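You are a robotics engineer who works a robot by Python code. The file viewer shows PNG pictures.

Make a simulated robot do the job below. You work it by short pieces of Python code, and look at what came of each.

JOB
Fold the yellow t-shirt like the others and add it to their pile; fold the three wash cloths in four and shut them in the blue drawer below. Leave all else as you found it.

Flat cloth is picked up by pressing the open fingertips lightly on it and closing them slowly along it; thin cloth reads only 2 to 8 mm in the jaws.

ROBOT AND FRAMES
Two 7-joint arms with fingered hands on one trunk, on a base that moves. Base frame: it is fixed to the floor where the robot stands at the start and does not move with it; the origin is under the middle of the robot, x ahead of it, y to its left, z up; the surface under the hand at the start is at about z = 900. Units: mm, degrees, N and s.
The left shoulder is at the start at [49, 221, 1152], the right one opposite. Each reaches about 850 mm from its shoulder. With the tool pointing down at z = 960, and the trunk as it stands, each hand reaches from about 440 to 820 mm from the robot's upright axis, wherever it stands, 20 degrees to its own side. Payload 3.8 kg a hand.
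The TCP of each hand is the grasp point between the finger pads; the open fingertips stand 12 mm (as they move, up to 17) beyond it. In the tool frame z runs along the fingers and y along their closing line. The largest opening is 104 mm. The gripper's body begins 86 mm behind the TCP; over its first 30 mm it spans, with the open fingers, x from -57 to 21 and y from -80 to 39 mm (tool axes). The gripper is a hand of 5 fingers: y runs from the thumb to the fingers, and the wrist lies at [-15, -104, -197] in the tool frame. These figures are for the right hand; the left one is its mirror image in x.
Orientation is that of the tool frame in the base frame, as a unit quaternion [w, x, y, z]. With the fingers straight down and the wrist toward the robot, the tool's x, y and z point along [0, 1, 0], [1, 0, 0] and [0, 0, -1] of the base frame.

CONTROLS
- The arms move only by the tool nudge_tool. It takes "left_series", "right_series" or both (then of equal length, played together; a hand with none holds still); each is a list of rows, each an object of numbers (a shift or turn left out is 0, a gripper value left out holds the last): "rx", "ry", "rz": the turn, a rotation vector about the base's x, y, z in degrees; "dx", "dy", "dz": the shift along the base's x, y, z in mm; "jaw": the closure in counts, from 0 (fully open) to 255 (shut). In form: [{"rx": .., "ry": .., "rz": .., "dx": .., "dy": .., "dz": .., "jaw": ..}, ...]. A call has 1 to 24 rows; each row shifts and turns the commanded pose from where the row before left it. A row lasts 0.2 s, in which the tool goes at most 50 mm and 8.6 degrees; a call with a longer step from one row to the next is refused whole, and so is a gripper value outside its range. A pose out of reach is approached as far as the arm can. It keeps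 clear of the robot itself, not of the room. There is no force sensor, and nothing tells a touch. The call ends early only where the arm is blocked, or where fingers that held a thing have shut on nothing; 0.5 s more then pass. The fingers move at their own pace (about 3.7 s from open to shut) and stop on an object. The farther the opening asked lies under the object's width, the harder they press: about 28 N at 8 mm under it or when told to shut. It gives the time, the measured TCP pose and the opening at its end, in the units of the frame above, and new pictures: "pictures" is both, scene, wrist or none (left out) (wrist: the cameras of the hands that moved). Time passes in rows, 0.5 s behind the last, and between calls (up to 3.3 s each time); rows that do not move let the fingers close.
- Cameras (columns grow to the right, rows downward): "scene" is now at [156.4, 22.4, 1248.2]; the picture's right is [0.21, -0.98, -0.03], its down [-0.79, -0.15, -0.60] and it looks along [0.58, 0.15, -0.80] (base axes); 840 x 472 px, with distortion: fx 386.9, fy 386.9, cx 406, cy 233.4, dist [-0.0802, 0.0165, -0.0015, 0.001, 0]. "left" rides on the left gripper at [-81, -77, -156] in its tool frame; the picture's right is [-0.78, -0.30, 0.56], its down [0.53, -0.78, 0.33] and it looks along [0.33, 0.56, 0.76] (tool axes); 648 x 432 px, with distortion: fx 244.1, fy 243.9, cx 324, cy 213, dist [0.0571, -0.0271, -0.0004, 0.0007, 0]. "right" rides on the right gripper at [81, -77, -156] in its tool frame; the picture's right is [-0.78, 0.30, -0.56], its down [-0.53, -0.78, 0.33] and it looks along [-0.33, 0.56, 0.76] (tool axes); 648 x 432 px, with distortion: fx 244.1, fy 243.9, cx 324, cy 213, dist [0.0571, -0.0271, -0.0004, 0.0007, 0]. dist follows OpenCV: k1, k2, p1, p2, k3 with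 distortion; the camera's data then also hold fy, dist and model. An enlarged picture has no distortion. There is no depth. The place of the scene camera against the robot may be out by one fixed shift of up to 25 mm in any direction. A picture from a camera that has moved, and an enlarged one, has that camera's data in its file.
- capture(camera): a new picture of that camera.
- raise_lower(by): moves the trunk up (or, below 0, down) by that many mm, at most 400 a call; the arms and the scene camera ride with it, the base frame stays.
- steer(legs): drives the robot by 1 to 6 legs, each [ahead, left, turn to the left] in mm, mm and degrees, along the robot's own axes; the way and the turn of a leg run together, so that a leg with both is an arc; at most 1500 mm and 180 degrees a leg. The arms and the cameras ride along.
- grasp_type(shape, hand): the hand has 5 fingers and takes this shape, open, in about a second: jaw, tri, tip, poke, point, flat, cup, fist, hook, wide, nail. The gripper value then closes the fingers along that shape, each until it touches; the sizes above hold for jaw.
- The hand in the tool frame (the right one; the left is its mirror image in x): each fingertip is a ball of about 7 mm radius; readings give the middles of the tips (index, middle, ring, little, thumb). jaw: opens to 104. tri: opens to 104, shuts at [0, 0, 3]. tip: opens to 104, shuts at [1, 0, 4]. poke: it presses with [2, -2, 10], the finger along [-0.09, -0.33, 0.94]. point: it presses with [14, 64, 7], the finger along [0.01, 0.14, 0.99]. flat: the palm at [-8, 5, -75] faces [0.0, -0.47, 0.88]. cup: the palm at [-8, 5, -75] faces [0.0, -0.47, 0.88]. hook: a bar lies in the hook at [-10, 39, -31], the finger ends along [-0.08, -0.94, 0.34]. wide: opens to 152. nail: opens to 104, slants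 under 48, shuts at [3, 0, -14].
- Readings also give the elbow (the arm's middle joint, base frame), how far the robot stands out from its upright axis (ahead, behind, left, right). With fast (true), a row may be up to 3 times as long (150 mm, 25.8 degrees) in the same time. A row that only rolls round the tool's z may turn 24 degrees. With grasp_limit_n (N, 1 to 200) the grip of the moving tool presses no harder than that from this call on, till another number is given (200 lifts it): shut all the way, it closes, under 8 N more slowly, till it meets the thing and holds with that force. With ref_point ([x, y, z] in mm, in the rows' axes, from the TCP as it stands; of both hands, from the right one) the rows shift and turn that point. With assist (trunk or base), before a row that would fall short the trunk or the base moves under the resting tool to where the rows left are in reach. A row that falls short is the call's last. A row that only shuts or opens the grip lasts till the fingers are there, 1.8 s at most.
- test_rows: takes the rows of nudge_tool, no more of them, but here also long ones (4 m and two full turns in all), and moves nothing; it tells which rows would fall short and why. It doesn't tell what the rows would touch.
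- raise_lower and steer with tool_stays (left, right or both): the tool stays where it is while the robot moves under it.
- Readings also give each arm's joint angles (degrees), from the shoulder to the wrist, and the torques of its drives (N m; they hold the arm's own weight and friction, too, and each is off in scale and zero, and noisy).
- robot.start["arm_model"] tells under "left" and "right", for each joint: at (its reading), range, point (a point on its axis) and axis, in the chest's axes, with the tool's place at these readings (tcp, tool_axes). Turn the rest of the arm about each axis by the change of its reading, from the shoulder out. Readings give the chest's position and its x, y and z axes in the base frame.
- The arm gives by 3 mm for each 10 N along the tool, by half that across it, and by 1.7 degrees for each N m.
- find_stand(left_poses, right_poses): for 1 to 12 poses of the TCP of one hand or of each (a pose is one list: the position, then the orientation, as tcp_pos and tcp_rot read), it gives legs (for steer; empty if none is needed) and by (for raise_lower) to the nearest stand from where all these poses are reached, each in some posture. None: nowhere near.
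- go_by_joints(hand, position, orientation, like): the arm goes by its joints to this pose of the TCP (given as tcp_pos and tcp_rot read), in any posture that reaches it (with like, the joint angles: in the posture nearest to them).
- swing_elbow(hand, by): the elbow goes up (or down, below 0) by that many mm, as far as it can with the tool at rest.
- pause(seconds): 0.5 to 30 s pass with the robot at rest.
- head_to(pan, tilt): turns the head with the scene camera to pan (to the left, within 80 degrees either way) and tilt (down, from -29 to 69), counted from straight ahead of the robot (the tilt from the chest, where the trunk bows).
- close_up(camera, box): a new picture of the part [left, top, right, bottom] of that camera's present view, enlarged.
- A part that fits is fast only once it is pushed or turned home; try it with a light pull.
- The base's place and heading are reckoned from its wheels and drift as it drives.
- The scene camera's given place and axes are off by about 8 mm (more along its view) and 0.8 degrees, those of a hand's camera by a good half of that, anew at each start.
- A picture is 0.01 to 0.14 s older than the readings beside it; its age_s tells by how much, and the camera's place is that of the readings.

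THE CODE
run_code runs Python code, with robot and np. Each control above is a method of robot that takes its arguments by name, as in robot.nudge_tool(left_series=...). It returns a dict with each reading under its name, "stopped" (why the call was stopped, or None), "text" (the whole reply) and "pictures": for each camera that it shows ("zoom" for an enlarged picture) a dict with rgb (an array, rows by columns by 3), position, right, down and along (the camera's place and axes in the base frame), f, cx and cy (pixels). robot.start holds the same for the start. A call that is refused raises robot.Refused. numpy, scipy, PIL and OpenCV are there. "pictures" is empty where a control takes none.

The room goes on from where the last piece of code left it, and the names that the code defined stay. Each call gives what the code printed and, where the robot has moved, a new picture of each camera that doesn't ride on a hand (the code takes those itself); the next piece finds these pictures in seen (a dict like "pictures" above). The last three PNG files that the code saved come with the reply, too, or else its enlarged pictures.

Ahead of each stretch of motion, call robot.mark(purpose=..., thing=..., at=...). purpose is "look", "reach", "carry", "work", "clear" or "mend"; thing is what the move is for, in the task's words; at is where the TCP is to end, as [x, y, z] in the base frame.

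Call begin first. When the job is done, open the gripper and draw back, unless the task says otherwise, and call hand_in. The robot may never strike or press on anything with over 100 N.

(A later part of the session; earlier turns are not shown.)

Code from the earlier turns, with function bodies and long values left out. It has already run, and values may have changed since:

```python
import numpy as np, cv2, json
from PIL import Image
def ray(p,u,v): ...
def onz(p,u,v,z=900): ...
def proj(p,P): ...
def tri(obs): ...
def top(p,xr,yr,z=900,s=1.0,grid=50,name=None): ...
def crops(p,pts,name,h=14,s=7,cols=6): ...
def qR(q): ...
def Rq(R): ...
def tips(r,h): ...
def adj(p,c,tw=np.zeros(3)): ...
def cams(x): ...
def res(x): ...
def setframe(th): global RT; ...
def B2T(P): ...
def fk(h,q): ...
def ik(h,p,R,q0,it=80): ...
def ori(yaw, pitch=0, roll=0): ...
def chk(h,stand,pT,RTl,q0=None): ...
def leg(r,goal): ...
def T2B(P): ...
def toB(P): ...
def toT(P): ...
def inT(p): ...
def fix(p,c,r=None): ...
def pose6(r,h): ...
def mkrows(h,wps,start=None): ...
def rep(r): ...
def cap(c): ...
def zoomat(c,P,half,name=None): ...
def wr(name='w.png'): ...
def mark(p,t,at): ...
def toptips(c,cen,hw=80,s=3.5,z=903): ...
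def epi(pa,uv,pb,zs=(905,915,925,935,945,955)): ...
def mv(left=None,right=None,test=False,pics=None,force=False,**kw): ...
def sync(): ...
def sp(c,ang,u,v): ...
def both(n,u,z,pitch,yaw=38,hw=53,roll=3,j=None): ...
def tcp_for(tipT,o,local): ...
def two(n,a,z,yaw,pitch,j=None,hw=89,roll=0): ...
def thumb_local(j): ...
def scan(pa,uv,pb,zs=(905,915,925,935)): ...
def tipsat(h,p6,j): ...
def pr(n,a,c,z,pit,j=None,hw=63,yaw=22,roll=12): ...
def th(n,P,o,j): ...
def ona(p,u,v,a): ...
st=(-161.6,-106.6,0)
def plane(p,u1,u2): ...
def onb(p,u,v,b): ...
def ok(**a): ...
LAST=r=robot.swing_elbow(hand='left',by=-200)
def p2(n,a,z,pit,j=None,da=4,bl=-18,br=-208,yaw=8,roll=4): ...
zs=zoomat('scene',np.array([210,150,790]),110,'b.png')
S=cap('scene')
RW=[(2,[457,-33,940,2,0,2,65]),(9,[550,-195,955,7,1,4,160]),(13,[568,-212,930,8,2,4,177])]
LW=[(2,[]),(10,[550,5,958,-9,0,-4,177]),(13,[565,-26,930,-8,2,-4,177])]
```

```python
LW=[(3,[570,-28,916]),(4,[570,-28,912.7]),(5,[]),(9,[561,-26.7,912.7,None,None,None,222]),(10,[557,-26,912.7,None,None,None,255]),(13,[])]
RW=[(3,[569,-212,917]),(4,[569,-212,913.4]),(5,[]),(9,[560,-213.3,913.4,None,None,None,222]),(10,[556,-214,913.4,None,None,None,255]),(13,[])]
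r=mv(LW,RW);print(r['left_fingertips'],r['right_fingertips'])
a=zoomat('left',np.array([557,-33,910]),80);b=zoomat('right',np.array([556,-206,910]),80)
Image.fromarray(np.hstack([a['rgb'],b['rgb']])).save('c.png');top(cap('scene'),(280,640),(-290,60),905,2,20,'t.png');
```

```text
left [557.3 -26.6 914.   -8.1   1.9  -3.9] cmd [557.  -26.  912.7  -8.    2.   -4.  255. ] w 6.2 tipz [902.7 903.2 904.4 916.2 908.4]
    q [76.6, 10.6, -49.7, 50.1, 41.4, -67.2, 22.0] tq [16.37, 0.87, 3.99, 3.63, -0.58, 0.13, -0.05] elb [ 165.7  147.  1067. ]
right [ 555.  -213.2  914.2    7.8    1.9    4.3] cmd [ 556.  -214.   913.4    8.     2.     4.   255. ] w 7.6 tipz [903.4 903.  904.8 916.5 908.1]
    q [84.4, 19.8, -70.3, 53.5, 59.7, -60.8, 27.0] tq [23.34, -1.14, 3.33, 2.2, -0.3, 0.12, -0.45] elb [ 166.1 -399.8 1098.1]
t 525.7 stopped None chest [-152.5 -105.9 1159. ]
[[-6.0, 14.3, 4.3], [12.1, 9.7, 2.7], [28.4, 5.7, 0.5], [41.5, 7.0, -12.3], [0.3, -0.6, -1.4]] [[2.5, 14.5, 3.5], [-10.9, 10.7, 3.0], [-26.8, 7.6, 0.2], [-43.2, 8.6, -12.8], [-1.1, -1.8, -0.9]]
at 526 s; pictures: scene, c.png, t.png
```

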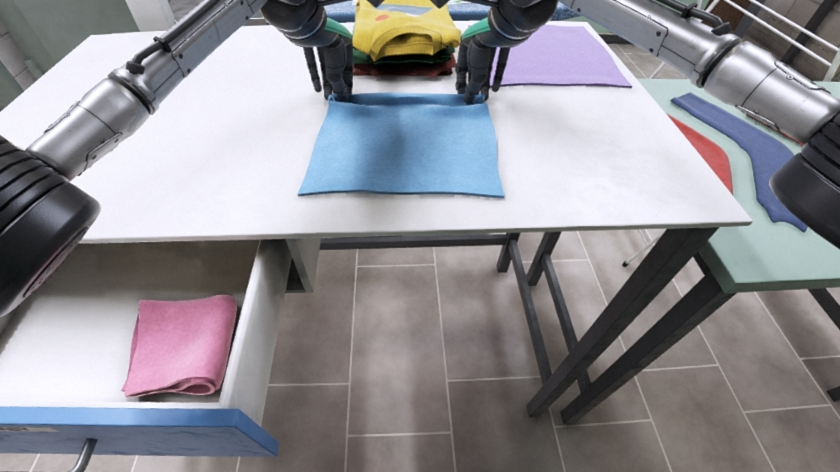

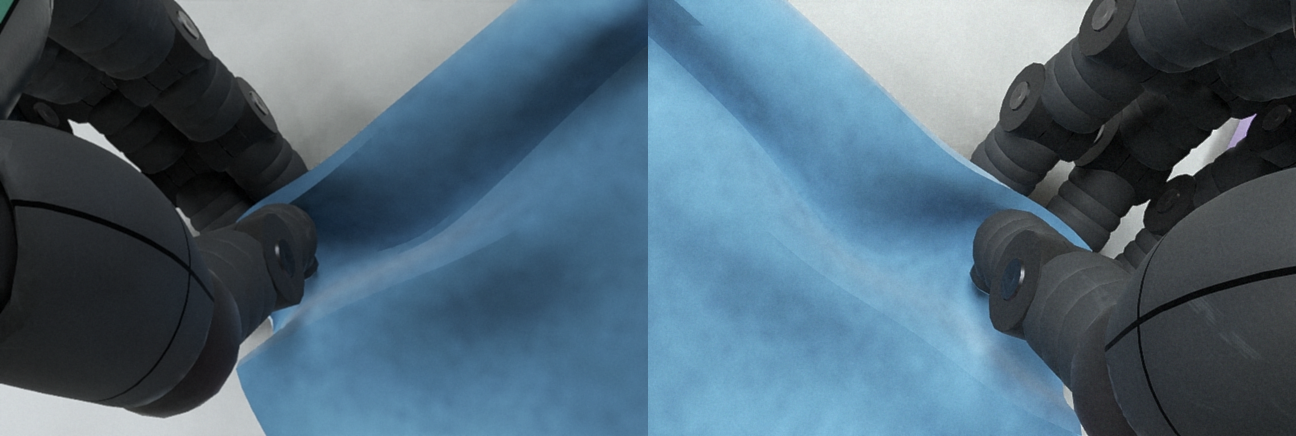

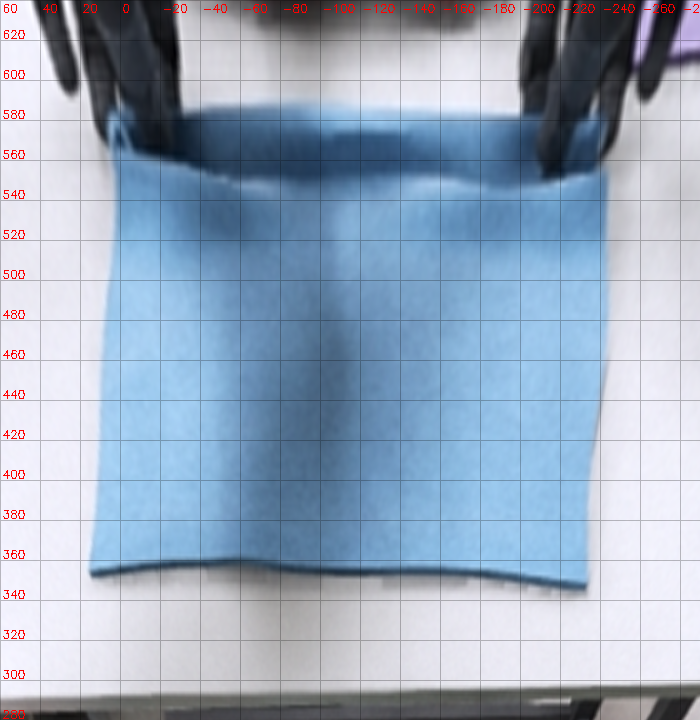

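```python
def p3(n,al,ar,z,pit,j=None,bl=-26,br=-214,yaw=8,roll=4): return (n,[al,bl,z,-yaw,pit,-roll,j]),(n,[ar,br,z,yaw,pit,roll,j])
k=dict(yaw=12,bl=-16,br=-205)
W=[p3(3,551,549,940,-3),p3(7,510,507,980,-16,bl=-24,br=-212),p3(11,455,450,985,-30,bl=-20,br=-209,yaw=10),p3(16,393,387,936,-42,**k)]
LW,RW=[w[0] for w in W],[w[1] for w in W]
mark('work','blue wash cloth',LW[-1][1])
r=mv(LW,RW,quiet=True);zoomat('scene',np.array([410,-115,915]),130,'b.png')
W=[p3(3,386,380,932,-36,205,**k),p3(7,356,350,925,-25,200,**k),p3(10,327,321,924,-22,200,**k),p3(14,330,326,975,-18,185,**k)]
LW,RW=[w[0] for w in W],[w[1] for w in W]
mark('clear','blue wash cloth',LW[-1][1])
r=mv(LW,RW,quiet=True)
zoomat('scene',np.array([410,-115,915]),130,'a.png');top(cap('scene'),(280,560),(-290,60),908,2,20,'t.png');
```

```text
at 533 s; pictures: scene, b.png, a.png, t.png
```

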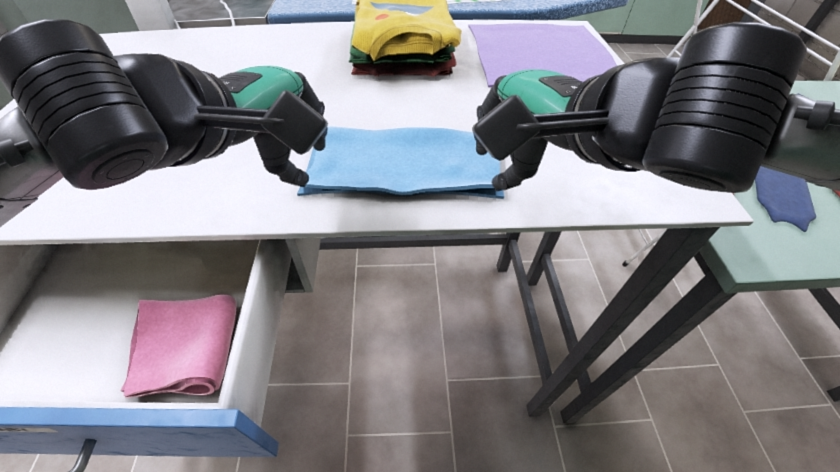

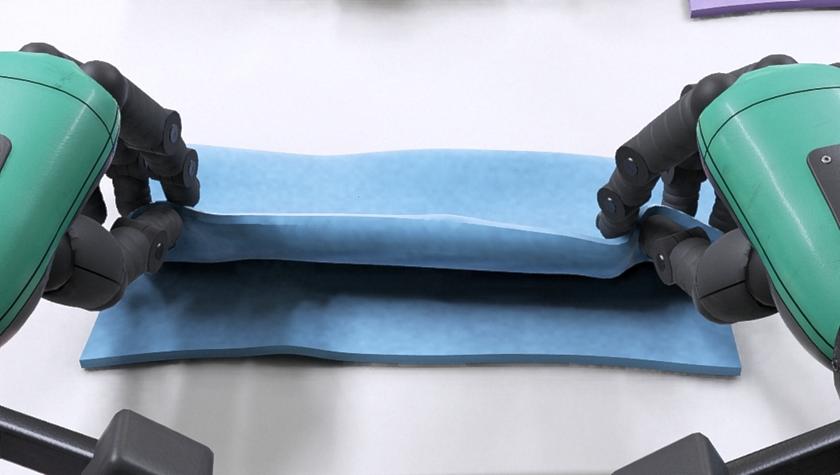

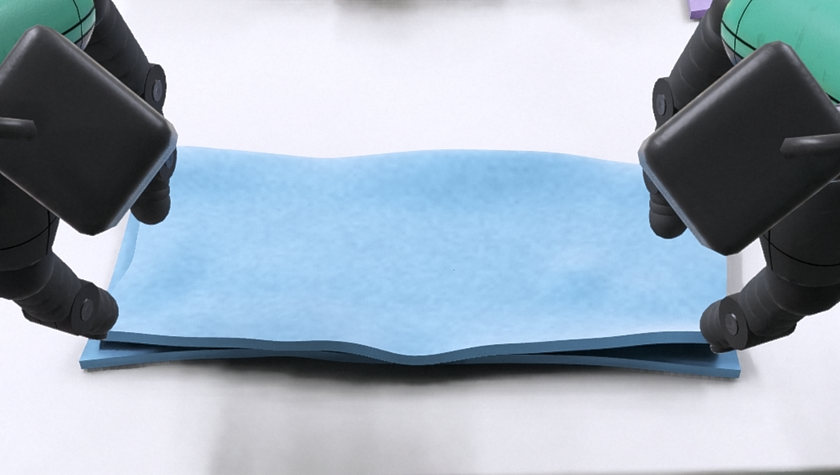

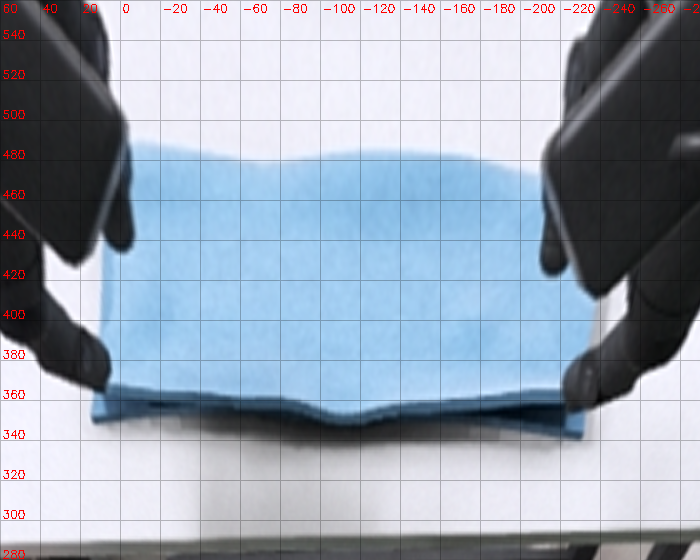

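```python
mark('reach','blue wash cloth',[406,-228,913])
LW=[(7,[388,-110,990,-55,-6,0,170]),(12,[406,-218,965,-88,1,0,168]),(15,[406,-229,936,-93,3,0,168])]
RW=[(10,[460,-420,1010,10,-12,4,200])]
r=mv(LW,RW,quiet=True)
Image.fromarray(toptips('left',(410,-190),hw=110,s=3.5,z=907)).save('c.png')
```

```text
at 537 s; pictures: scene, c.png
```

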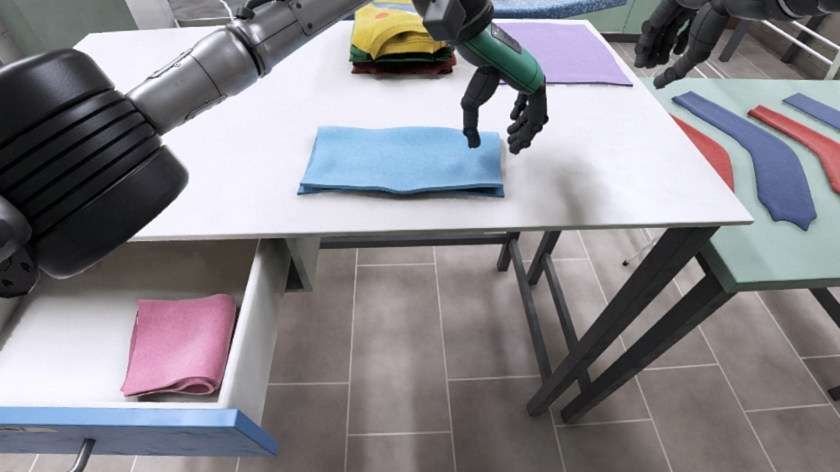

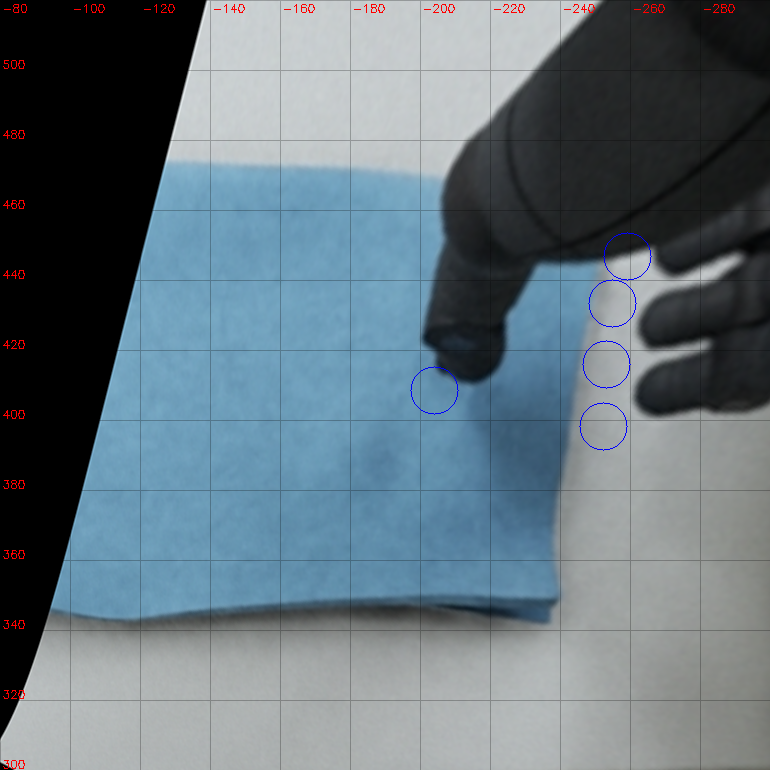

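```python
LW=[(3,[405,-233,917,-96,3,0]),(4,[405,-233,912.7]),(5,[]),(9,[406,-222.5,912.7,None,None,None,222]),(10,[406.5,-218.5,912.7,None,None,None,255]),(13,[])]
r=mv(LW,quiet=True);print(r['left_gripper_width'],r['left_fingertips'])
zoomat('scene',np.array([405,-215,912]),60,'b.png');top(cap('scene'),(280,560),(-290,60),908,2,20,'t.png');
```

```text
7.6 [[-9.2, 10.9, 3.9], [11.4, 9.8, 3.1], [28.7, 7.6, 0.1], [43.3, 8.3, -11.8], [-1.7, -1.7, -0.4]]
at 540 s; pictures: scene, b.png, t.png
```

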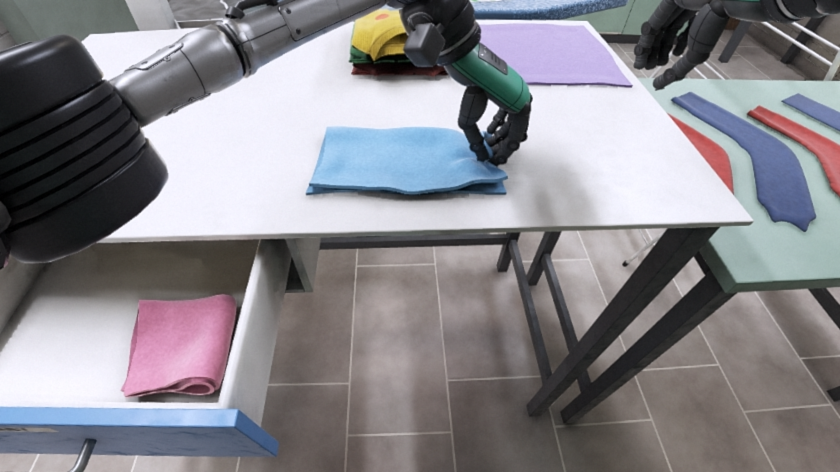

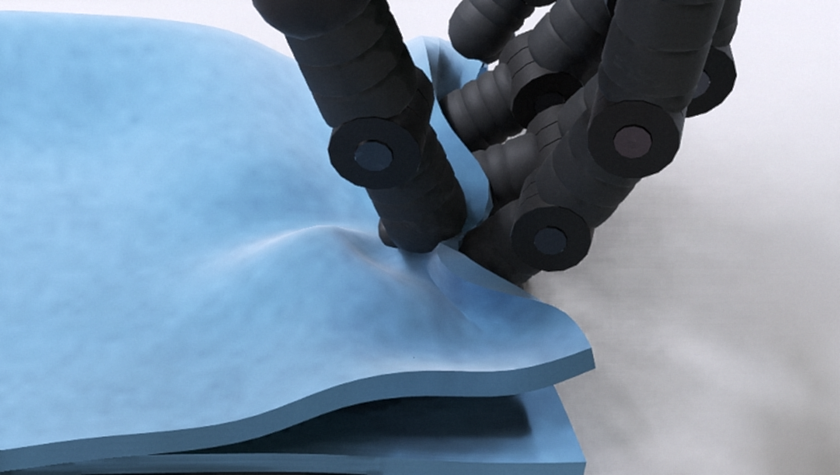

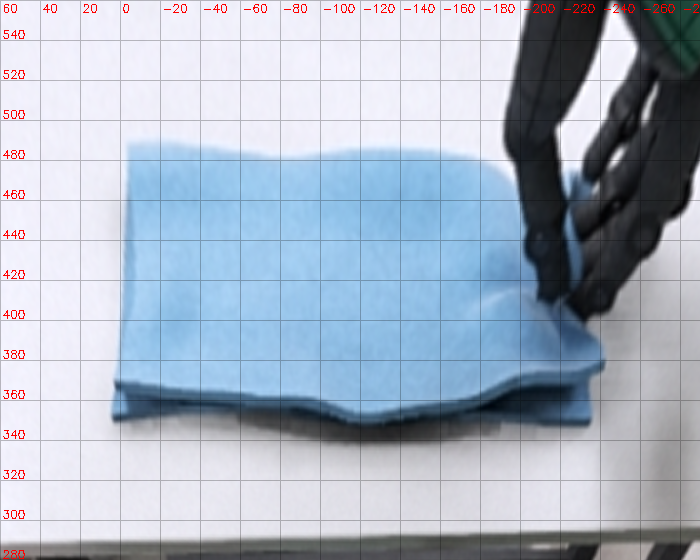

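```python
mark('work','blue wash cloth',[413,-36,942])
r=mv([(3,[407,-212,942,-95,-3,0]),(6,[408,-185,978,-94,-12,0])],quiet=True);print(r['left_gripper_width'],r['left_fingertips'])
zoomat('scene',np.array([405,-180,945]),80,'b.png');
```

```text
3.0 [[-5.4, 9.2, 4.7], [11.1, 13.4, 4.8], [27.7, 4.4, 0.5], [43.3, 5.2, -11.8], [2.6, -0.2, -1.3]]
at 541 s; pictures: scene, b.png
```

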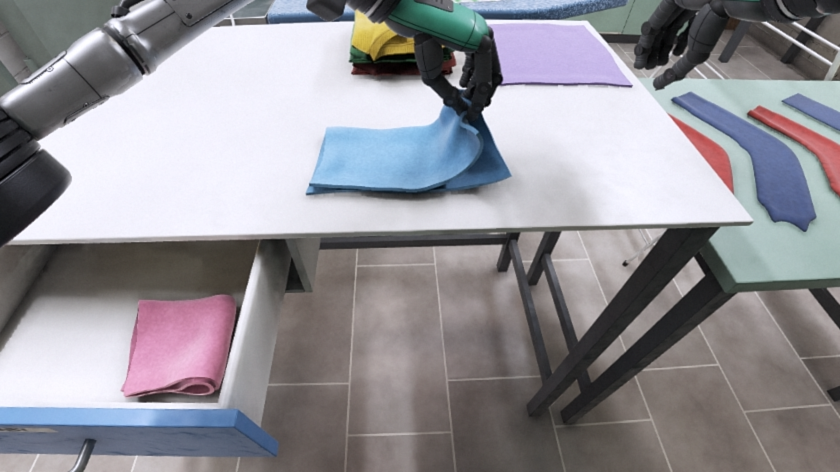

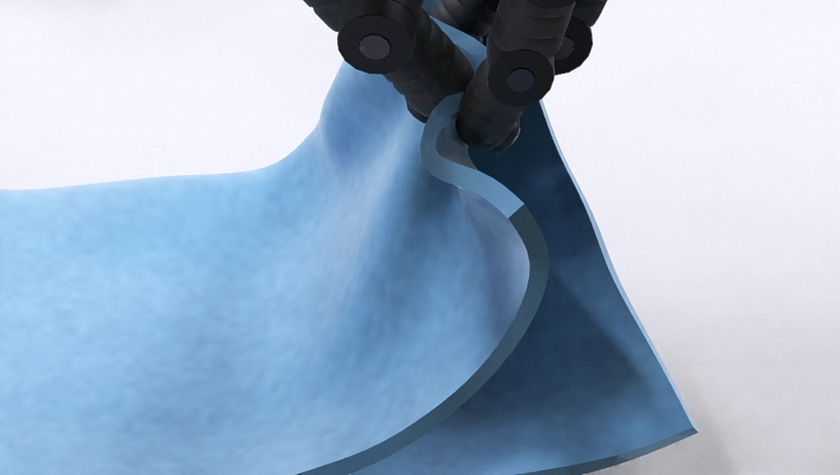

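```python
mark('mend','blue wash cloth',[404,-228,912])
r=mv([(4,[406,-213,940,-95,-2,0]),(6,[405,-220,924,-96,2,0]),(9,[404,-228,924,-96,4,0,200]),(13,[403,-232,934,-96,6,0,140])],quiet=True)
Image.fromarray(toptips('left',(410,-190),hw=110,s=3.5,z=906)).save('c.png');zoomat('scene',np.array([405,-215,912]),60,'b.png');
```

```text
at 544 s; pictures: scene, c.png, b.png
```

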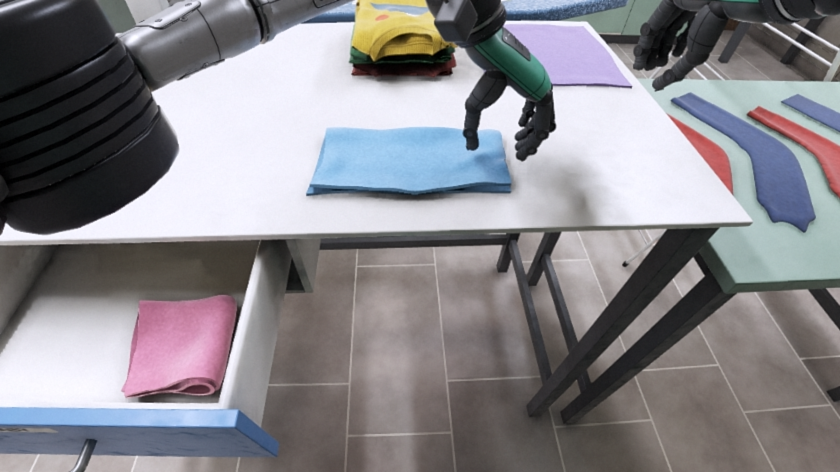

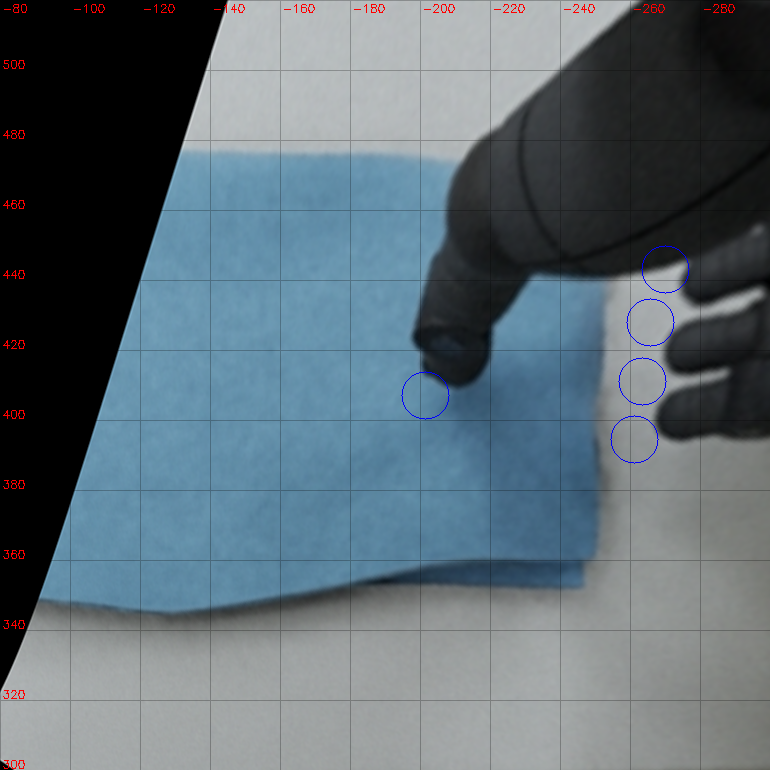

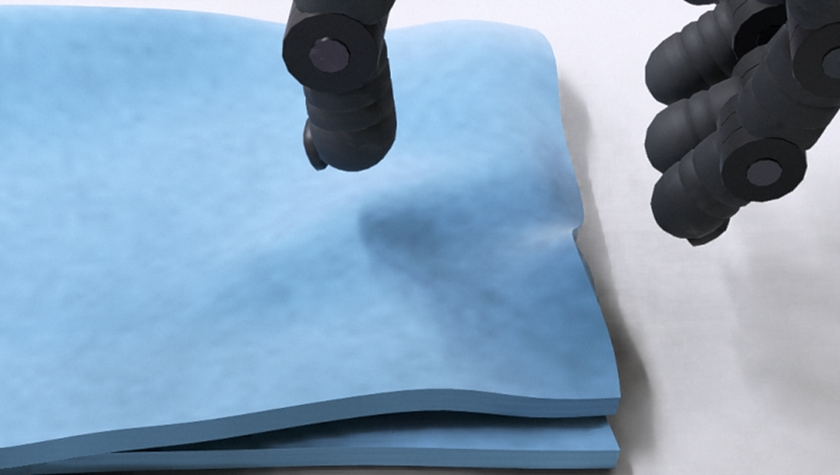

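```python
LW=[(3,[404,-233,917,-94,4,0]),(4,[404,-233,911.3]),(5,[]),(12,[405,-221,911.3,None,None,None,222]),(13,[405,-218,911.3,None,None,None,255]),(16,[])]
r=mv(LW,quiet=True);print(r['left_gripper_width'],r['left_fingertips'])
top(cap('scene'),(280,560),(-290,60),908,2,20,'t.png')
mark('work','blue wash cloth',[413,-60,942])
r=mv([(3,[406,-212,942,-94,-3,0]),(5,[407,-195,968,-93,-10,0])],quiet=True);print(r['left_gripper_width'],r['left_fingertips'])
zoomat('scene',np.array([405,-180,945]),80,'b.png');
```

```text
10.3 [[-4.8, 13.4, 4.2], [11.4, 13.0, 4.2], [28.2, 8.3, 0.1], [42.1, 9.5, -11.4], [0.2, -4.9, 0.0]]
8.1 [[-11.7, 13.1, 4.2], [10.9, 13.9, 3.6], [28.3, 7.1, 0.0], [41.7, 7.4, -12.1], [-0.8, -3.9, -0.5]]
at 550 s; pictures: scene, t.png, b.png
```

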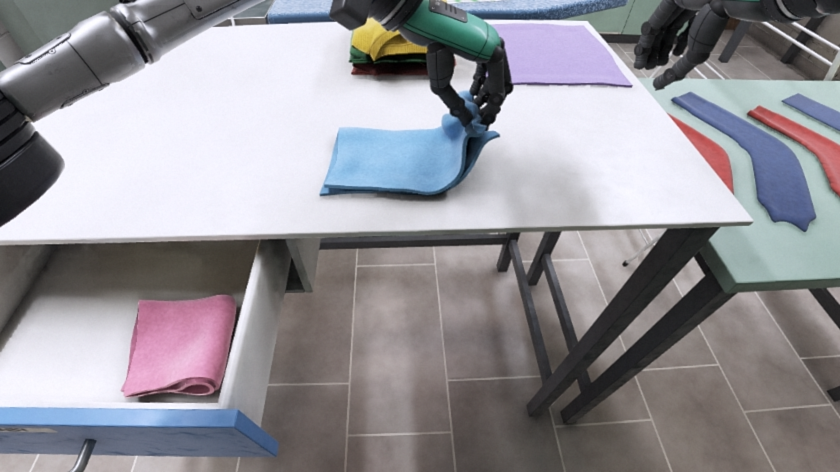

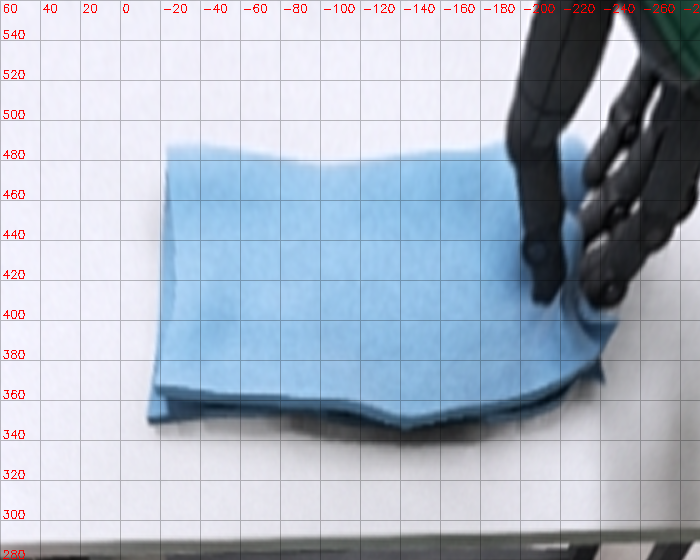

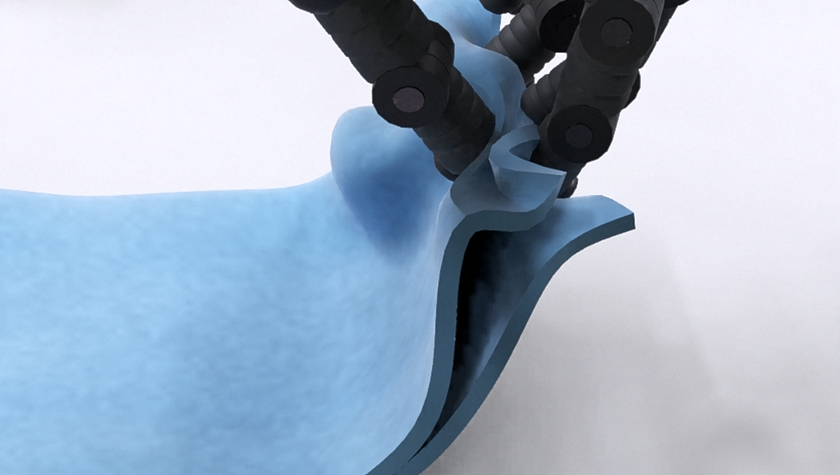

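```python
LW=[(3,[409,-160,980,-92,-19,0]),(6,[411,-118,977,-91,-31,0]),(11,[412,-70,942,-91,-42,0])]
mark('work','blue wash cloth',LW[-1][1])
r=mv(LW,quiet=True);zoomat('scene',np.array([410,-85,920]),80,'a.png')
LW=[(3,[408,-62,938,-90,-36,0,205]),(7,[400,-32,930,-90,-25,0,200]),(10,[397,-2,929,-90,-22,0,200]),(13,[404,14,950,-90,-18,0,170])]
mark('clear','blue wash cloth',LW[-1][1])
r=mv(LW,quiet=True)
zoomat('scene',np.array([410,-80,920]),80,'b.png');top(cap('scene'),(280,560),(-290,60),908,2,20,'t.png');
```

```text
at 557 s; pictures: scene, a.png, b.png, t.png
```

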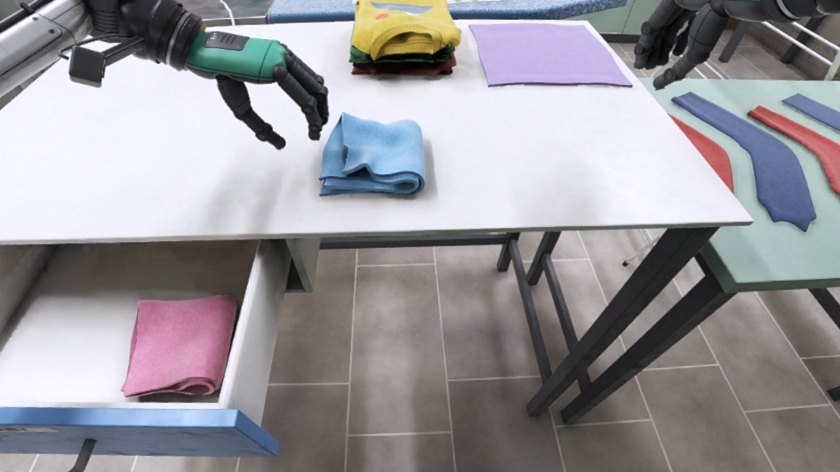

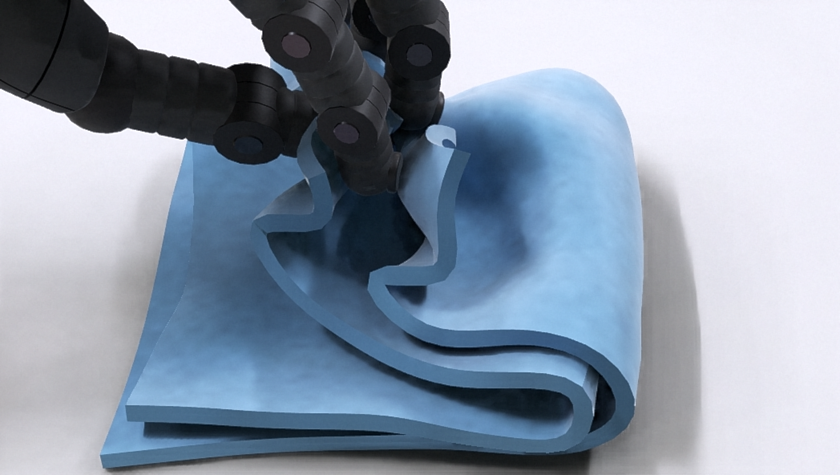

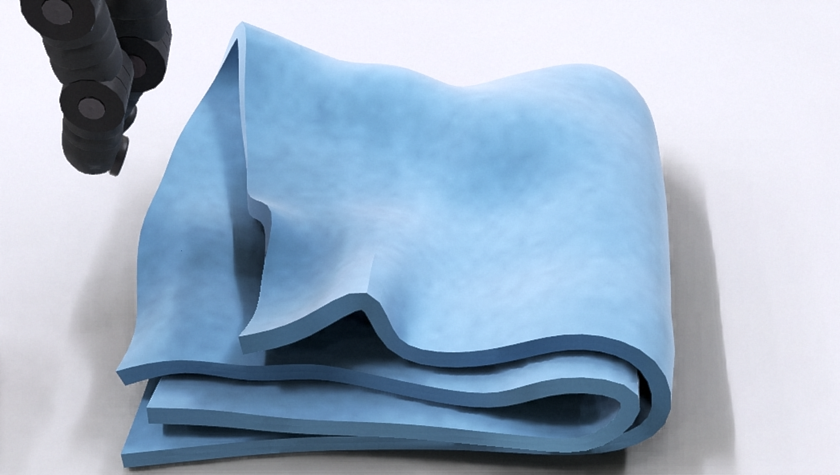

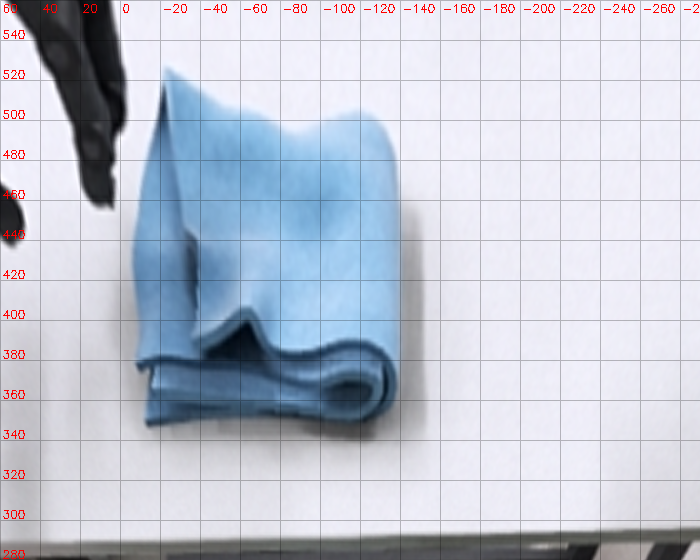

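```python
mark('reach','blue wash cloth',[408,-50,913])
LW=[th(3,(408,12,950),(-90,-13,0),130),th(6,(408,4,930),(-90,-11,0),103),th(8,(408,4,907.6),(-90,-11,0),103),(9,[]),th(14,(408,-18,907.8),(-90,-16,0),170),th(18,(408,-37,908.3),(-90,-24,0),222),th(19,(408,-44,909),(-90,-25,0),255),(22,[])]
r=mv(LW,quiet=True);print(r['left_gripper_width'],r['left_fingertips'])
mark('carry','blue wash cloth',[205,300,800])
r=mv([(4,[408,-56,950,-90,-25,0])],quiet=True);print(r['left_gripper_width'],r['left_fingertips'])
zoomat('left',np.array([408,-55,928]),130,'a.png');zoomat('scene',np.array([410,-75,928]),80,'b.png');
```

```text
12.7 [[-5.3, 15.0, 4.4], [10.6, 15.3, 2.8], [27.5, 11.5, 1.1], [42.8, 12.3, -11.9], [0.7, -2.9, -1.6]]
10.5 [[-8.1, 15.1, 4.1], [11.2, 13.9, 2.7], [27.5, 9.6, 0.0], [43.4, 10.3, -11.5], [-2.2, -3.2, 0.1]]
at 563 s; pictures: scene, a.png, b.png
```

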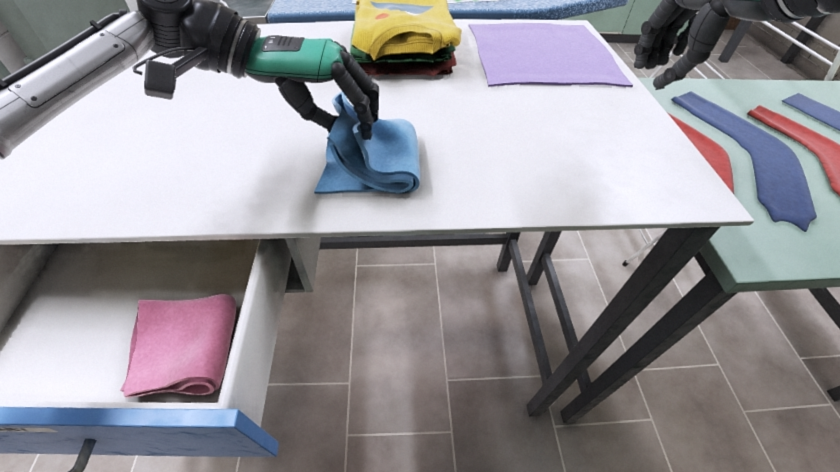

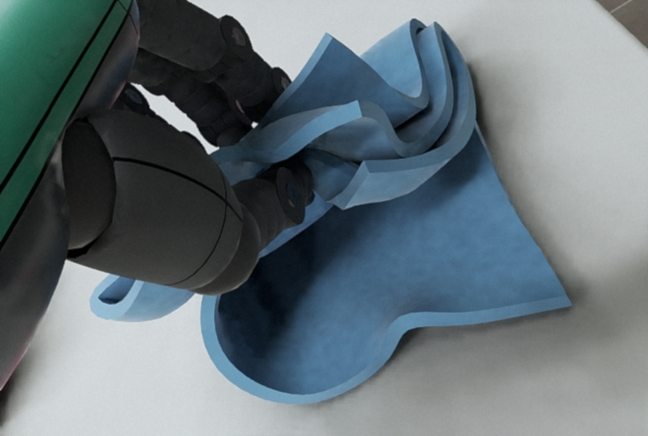

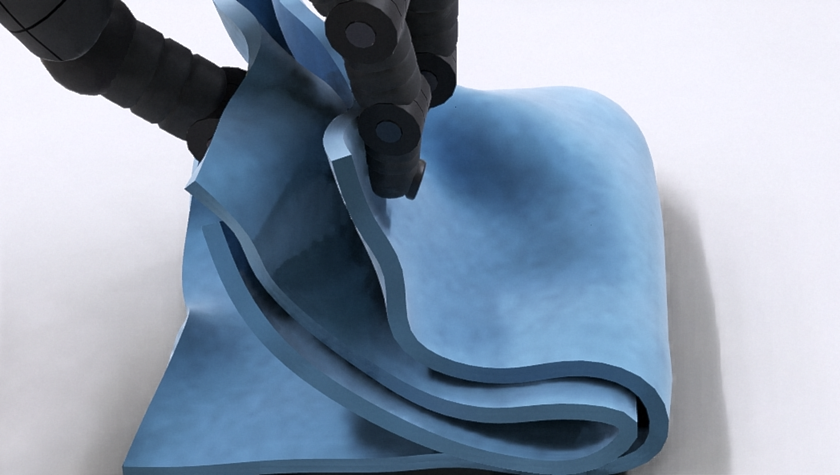

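```python
r=mv([(6,[408,-85,1000,-90,-22,0])],quiet=True);print(r['left_gripper_width'],r['left_fingertips'])
zoomat('left',np.array([408,-80,955]),160,'a.png');zoomat('scene',np.array([410,-85,955]),90,'b.png');
```

```text
6.5 [[-1.2, 14.5, 5.0], [10.3, 11.9, 3.9], [27.9, 7.0, -0.4], [42.3, 7.9, -12.1], [0.3, -3.1, 0.2]]
at 565 s; pictures: scene, a.png, b.png
```

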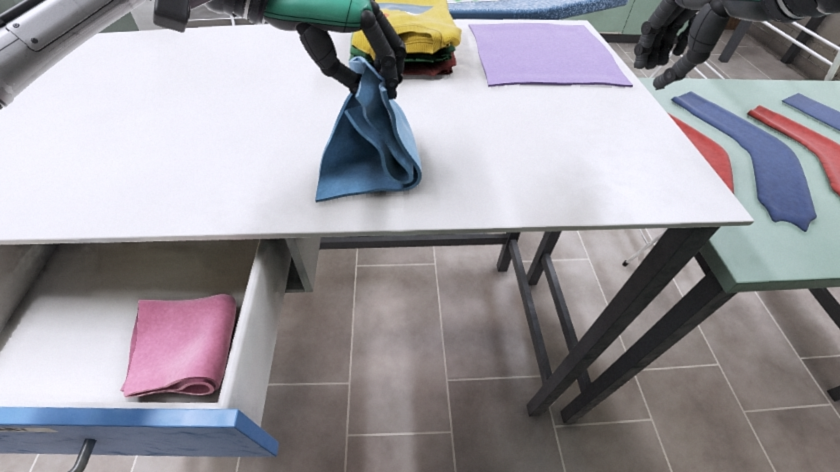

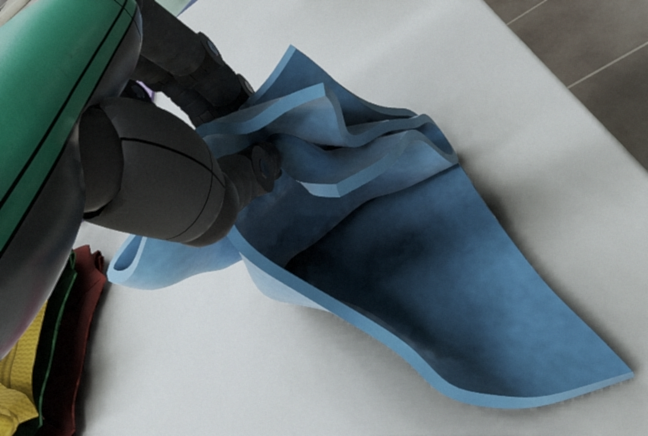

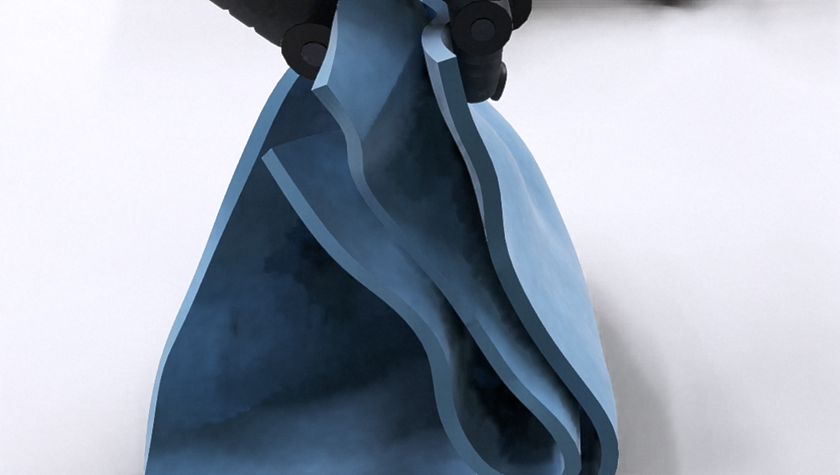

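```python
q=LAST['left_joint angles']
for P,o in (((408,20,960),(-45,-5,0)),((408,0,960),(0,0,0)),((408,-10,950),(45,0,0)),((408,-25,915),(70,3,0)),((408,-25,915),(90,3,0)),((408,-50,1030),(80,0,0)),((300,150,1030),(85,0,0)),((205,380,900),(90,0,0)),((205,320,803),(90,-15,0)),((205,270,803),(90,-15,0))):
    q,e,PT=chk('left',st,P,ori(*o),q);print(P,o,np.round(q),round(e,1),'elb',PT[3].round(),'wr',PT[5].round())
mark('mend','blue wash cloth',[408,-56,935])
LW=[(4,[408,-64,962,-90,-27,0]),(7,[408,-52,936,-90,-32,0]),(10,[406,-44,933,-90,-30,0,200]),(14,[402,-12,929,-90,-23,0,195]),(16,[401,4,930,-90,-22,0,195]),(20,[406,15,965,-80,-14,0,170])]
r=mv(LW,quiet=True)
zoomat('scene',np.array([410,-80,920]),80,'b.png');top(cap('scene'),(280,560),(-290,60),908,2,20,'t.png');
```

```text
(408, 20, 960) (-45, -5, 0) [ 87.  53. -78. 100.  84. -53.   1.] 0.2 elb [  84.  331. 1122.] wr [ 333.  116. 1147.]
(408, 0, 960) (0, 0, 0) [ 93.  42. -83. 104.  54. -77.  64.] 0.0 elb [ 123.  289. 1134.] wr [ 303.   15. 1157.]
(408, -10, 950) (45, 0, 0) [  92.   25.  -84.   92.   49. -106.  105.] 0.1 elb [ 163.  214. 1127.] wr [ 323.  -73. 1147.]
(408, -25, 915) (70, 3, 0) [  90.   15.  -85.   76.   55. -112.  125.] 0.0 elb [ 175.  163. 1117.] wr [ 362. -108. 1117.]
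(408, -25, 915) (90, 3, 0) [  98.    9.  -96.   64.   72. -112.  142.] 0.0 elb [ 180.  131. 1148.] wr [ 393. -119. 1117.]
(408, -50, 1030) (80, 0, 0) [ 117.    4. -106.   63.   86. -112.  131.] 0.1 elb [ 168.  105. 1238.] wr [ 375. -150. 1227.]
(300, 150, 1030) (85, 0, 0) [ 130.   47. -115.  111.   87. -112.  140.] 0.0 elb [  79.  309. 1259.] wr [ 276.   47. 1227.]
(205, 380, 900) (90, 0, 0) [ 132.   96. -132.  124.   50. -103.  116.] 0.1 elb [-110.  407. 1129.] wr [ 190.  275. 1097.]
(205, 320, 803) (90, -15, 0) [ 114.   65. -144.  121.   49. -100.  154.] 0.1 elb [  27.  372. 1168.] wr [190. 168. 967.]
(205, 270, 803) (90, -15, 0) [ 110.   57. -139.  122.   55. -103.  162.] 0.1 elb [  65.  348. 1167.] wr [190. 118. 967.]
at 569 s; pictures: scene, b.png, t.png
```

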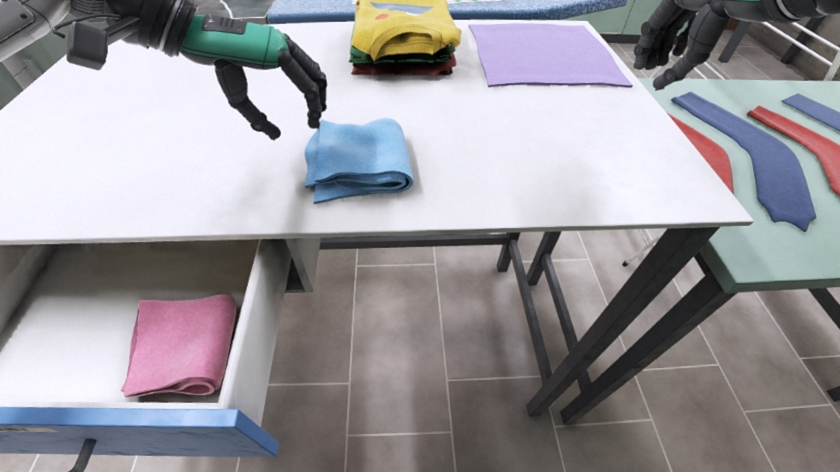

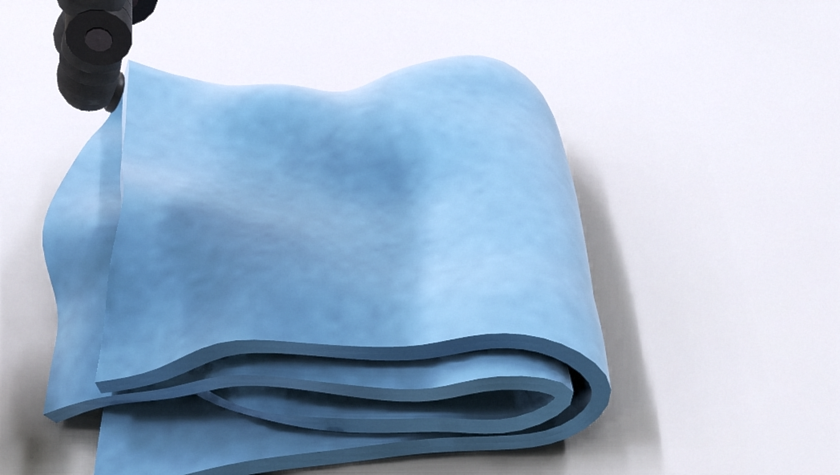

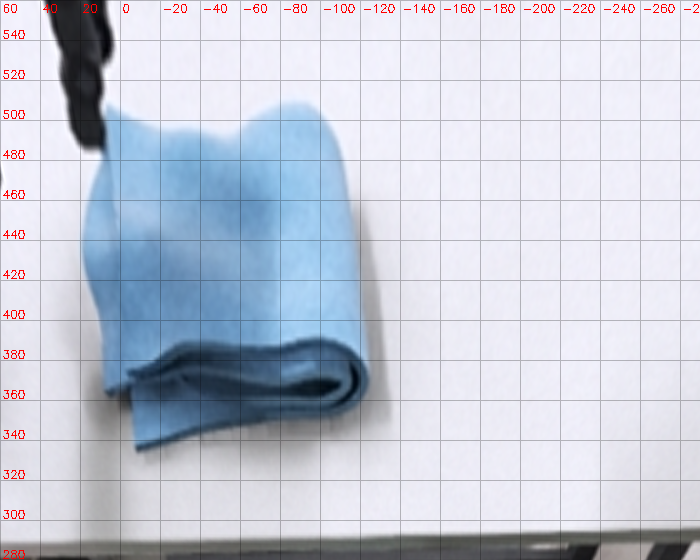

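```python
zl=zoomat('left',np.array([395,-20,912]),110,'a.png');zs=zoomat('scene',np.array([375,-30,912]),45,'b.png');zr=zoomat('right',np.array([400,-50,915]),50,'c.png')
```

```text
at 569 s; pictures: a.png, b.png, c.png
```

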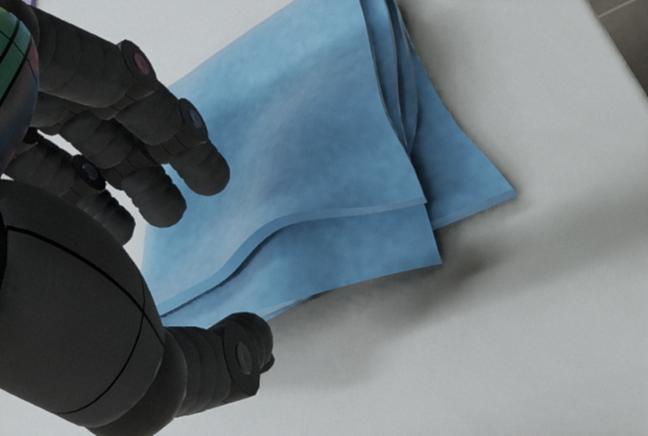

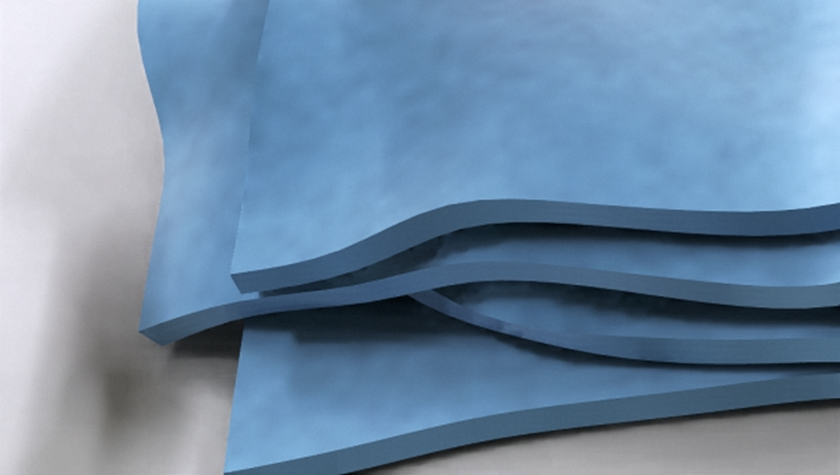

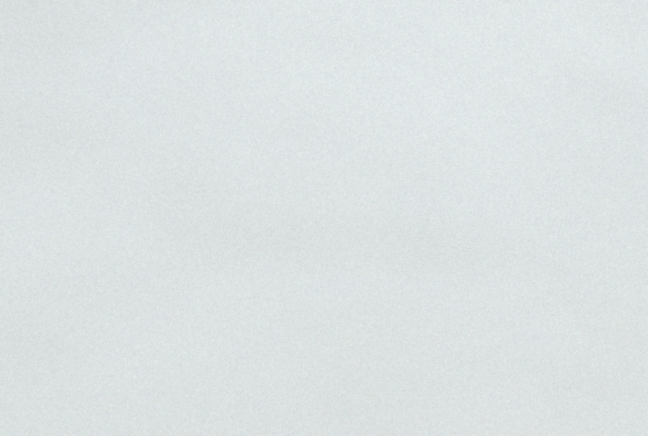

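```python
mark('reach','blue wash cloth',[412,-30,913])
LW=[(10,[470,210,1010,-25,-10,-3,200])]
RW=[(9,[425,-150,1000,55,0,2,130]),(14,[414,-25,970,86,6,0,95]),(17,[412,-10,950,90,7,0,93])]
r=mv(LW,RW)
Image.fromarray(toptips('right',(415,-30),hw=110,s=3.5,z=912)).save('c.png');zoomat('right',np.array([390,-20,912]),90,'a.png');
```

```text
left [ 470.7  210.8 1009.7  -25.1  -10.2   -3.1] cmd [ 470.  210. 1010.  -25.  -10.   -3.  200.] w 23.2 tipz [1002.9 1001.3 1004.1 1015.9  996.2]
    q [85.1, 63.7, -67.9, 83.6, 92.6, -53.6, -8.5] tq [12.78, 1.59, 9.01, 1.48, 0.21, 0.99, 0.08] elb [  40.2  365.  1131. ]
right [412.2  -9.9 949.4  90.    7.1   0.2] cmd [412. -10. 950.  90.   7.   0.  93.] w 66.7 tipz [932.6 933.3 936.6 948.9 944.8]
    q [89.1, 0.3, -70.4, 48.5, 91.7, -77.4, -45.6] tq [23.82, -2.94, 3.9, 3.51, 0.6, 0.43, -0.27] elb [ 177.5 -300.5 1120. ]
t 572.9 stopped None chest [-151.6 -105.9 1158.6]
at 573 s; pictures: scene, c.png, a.png
```

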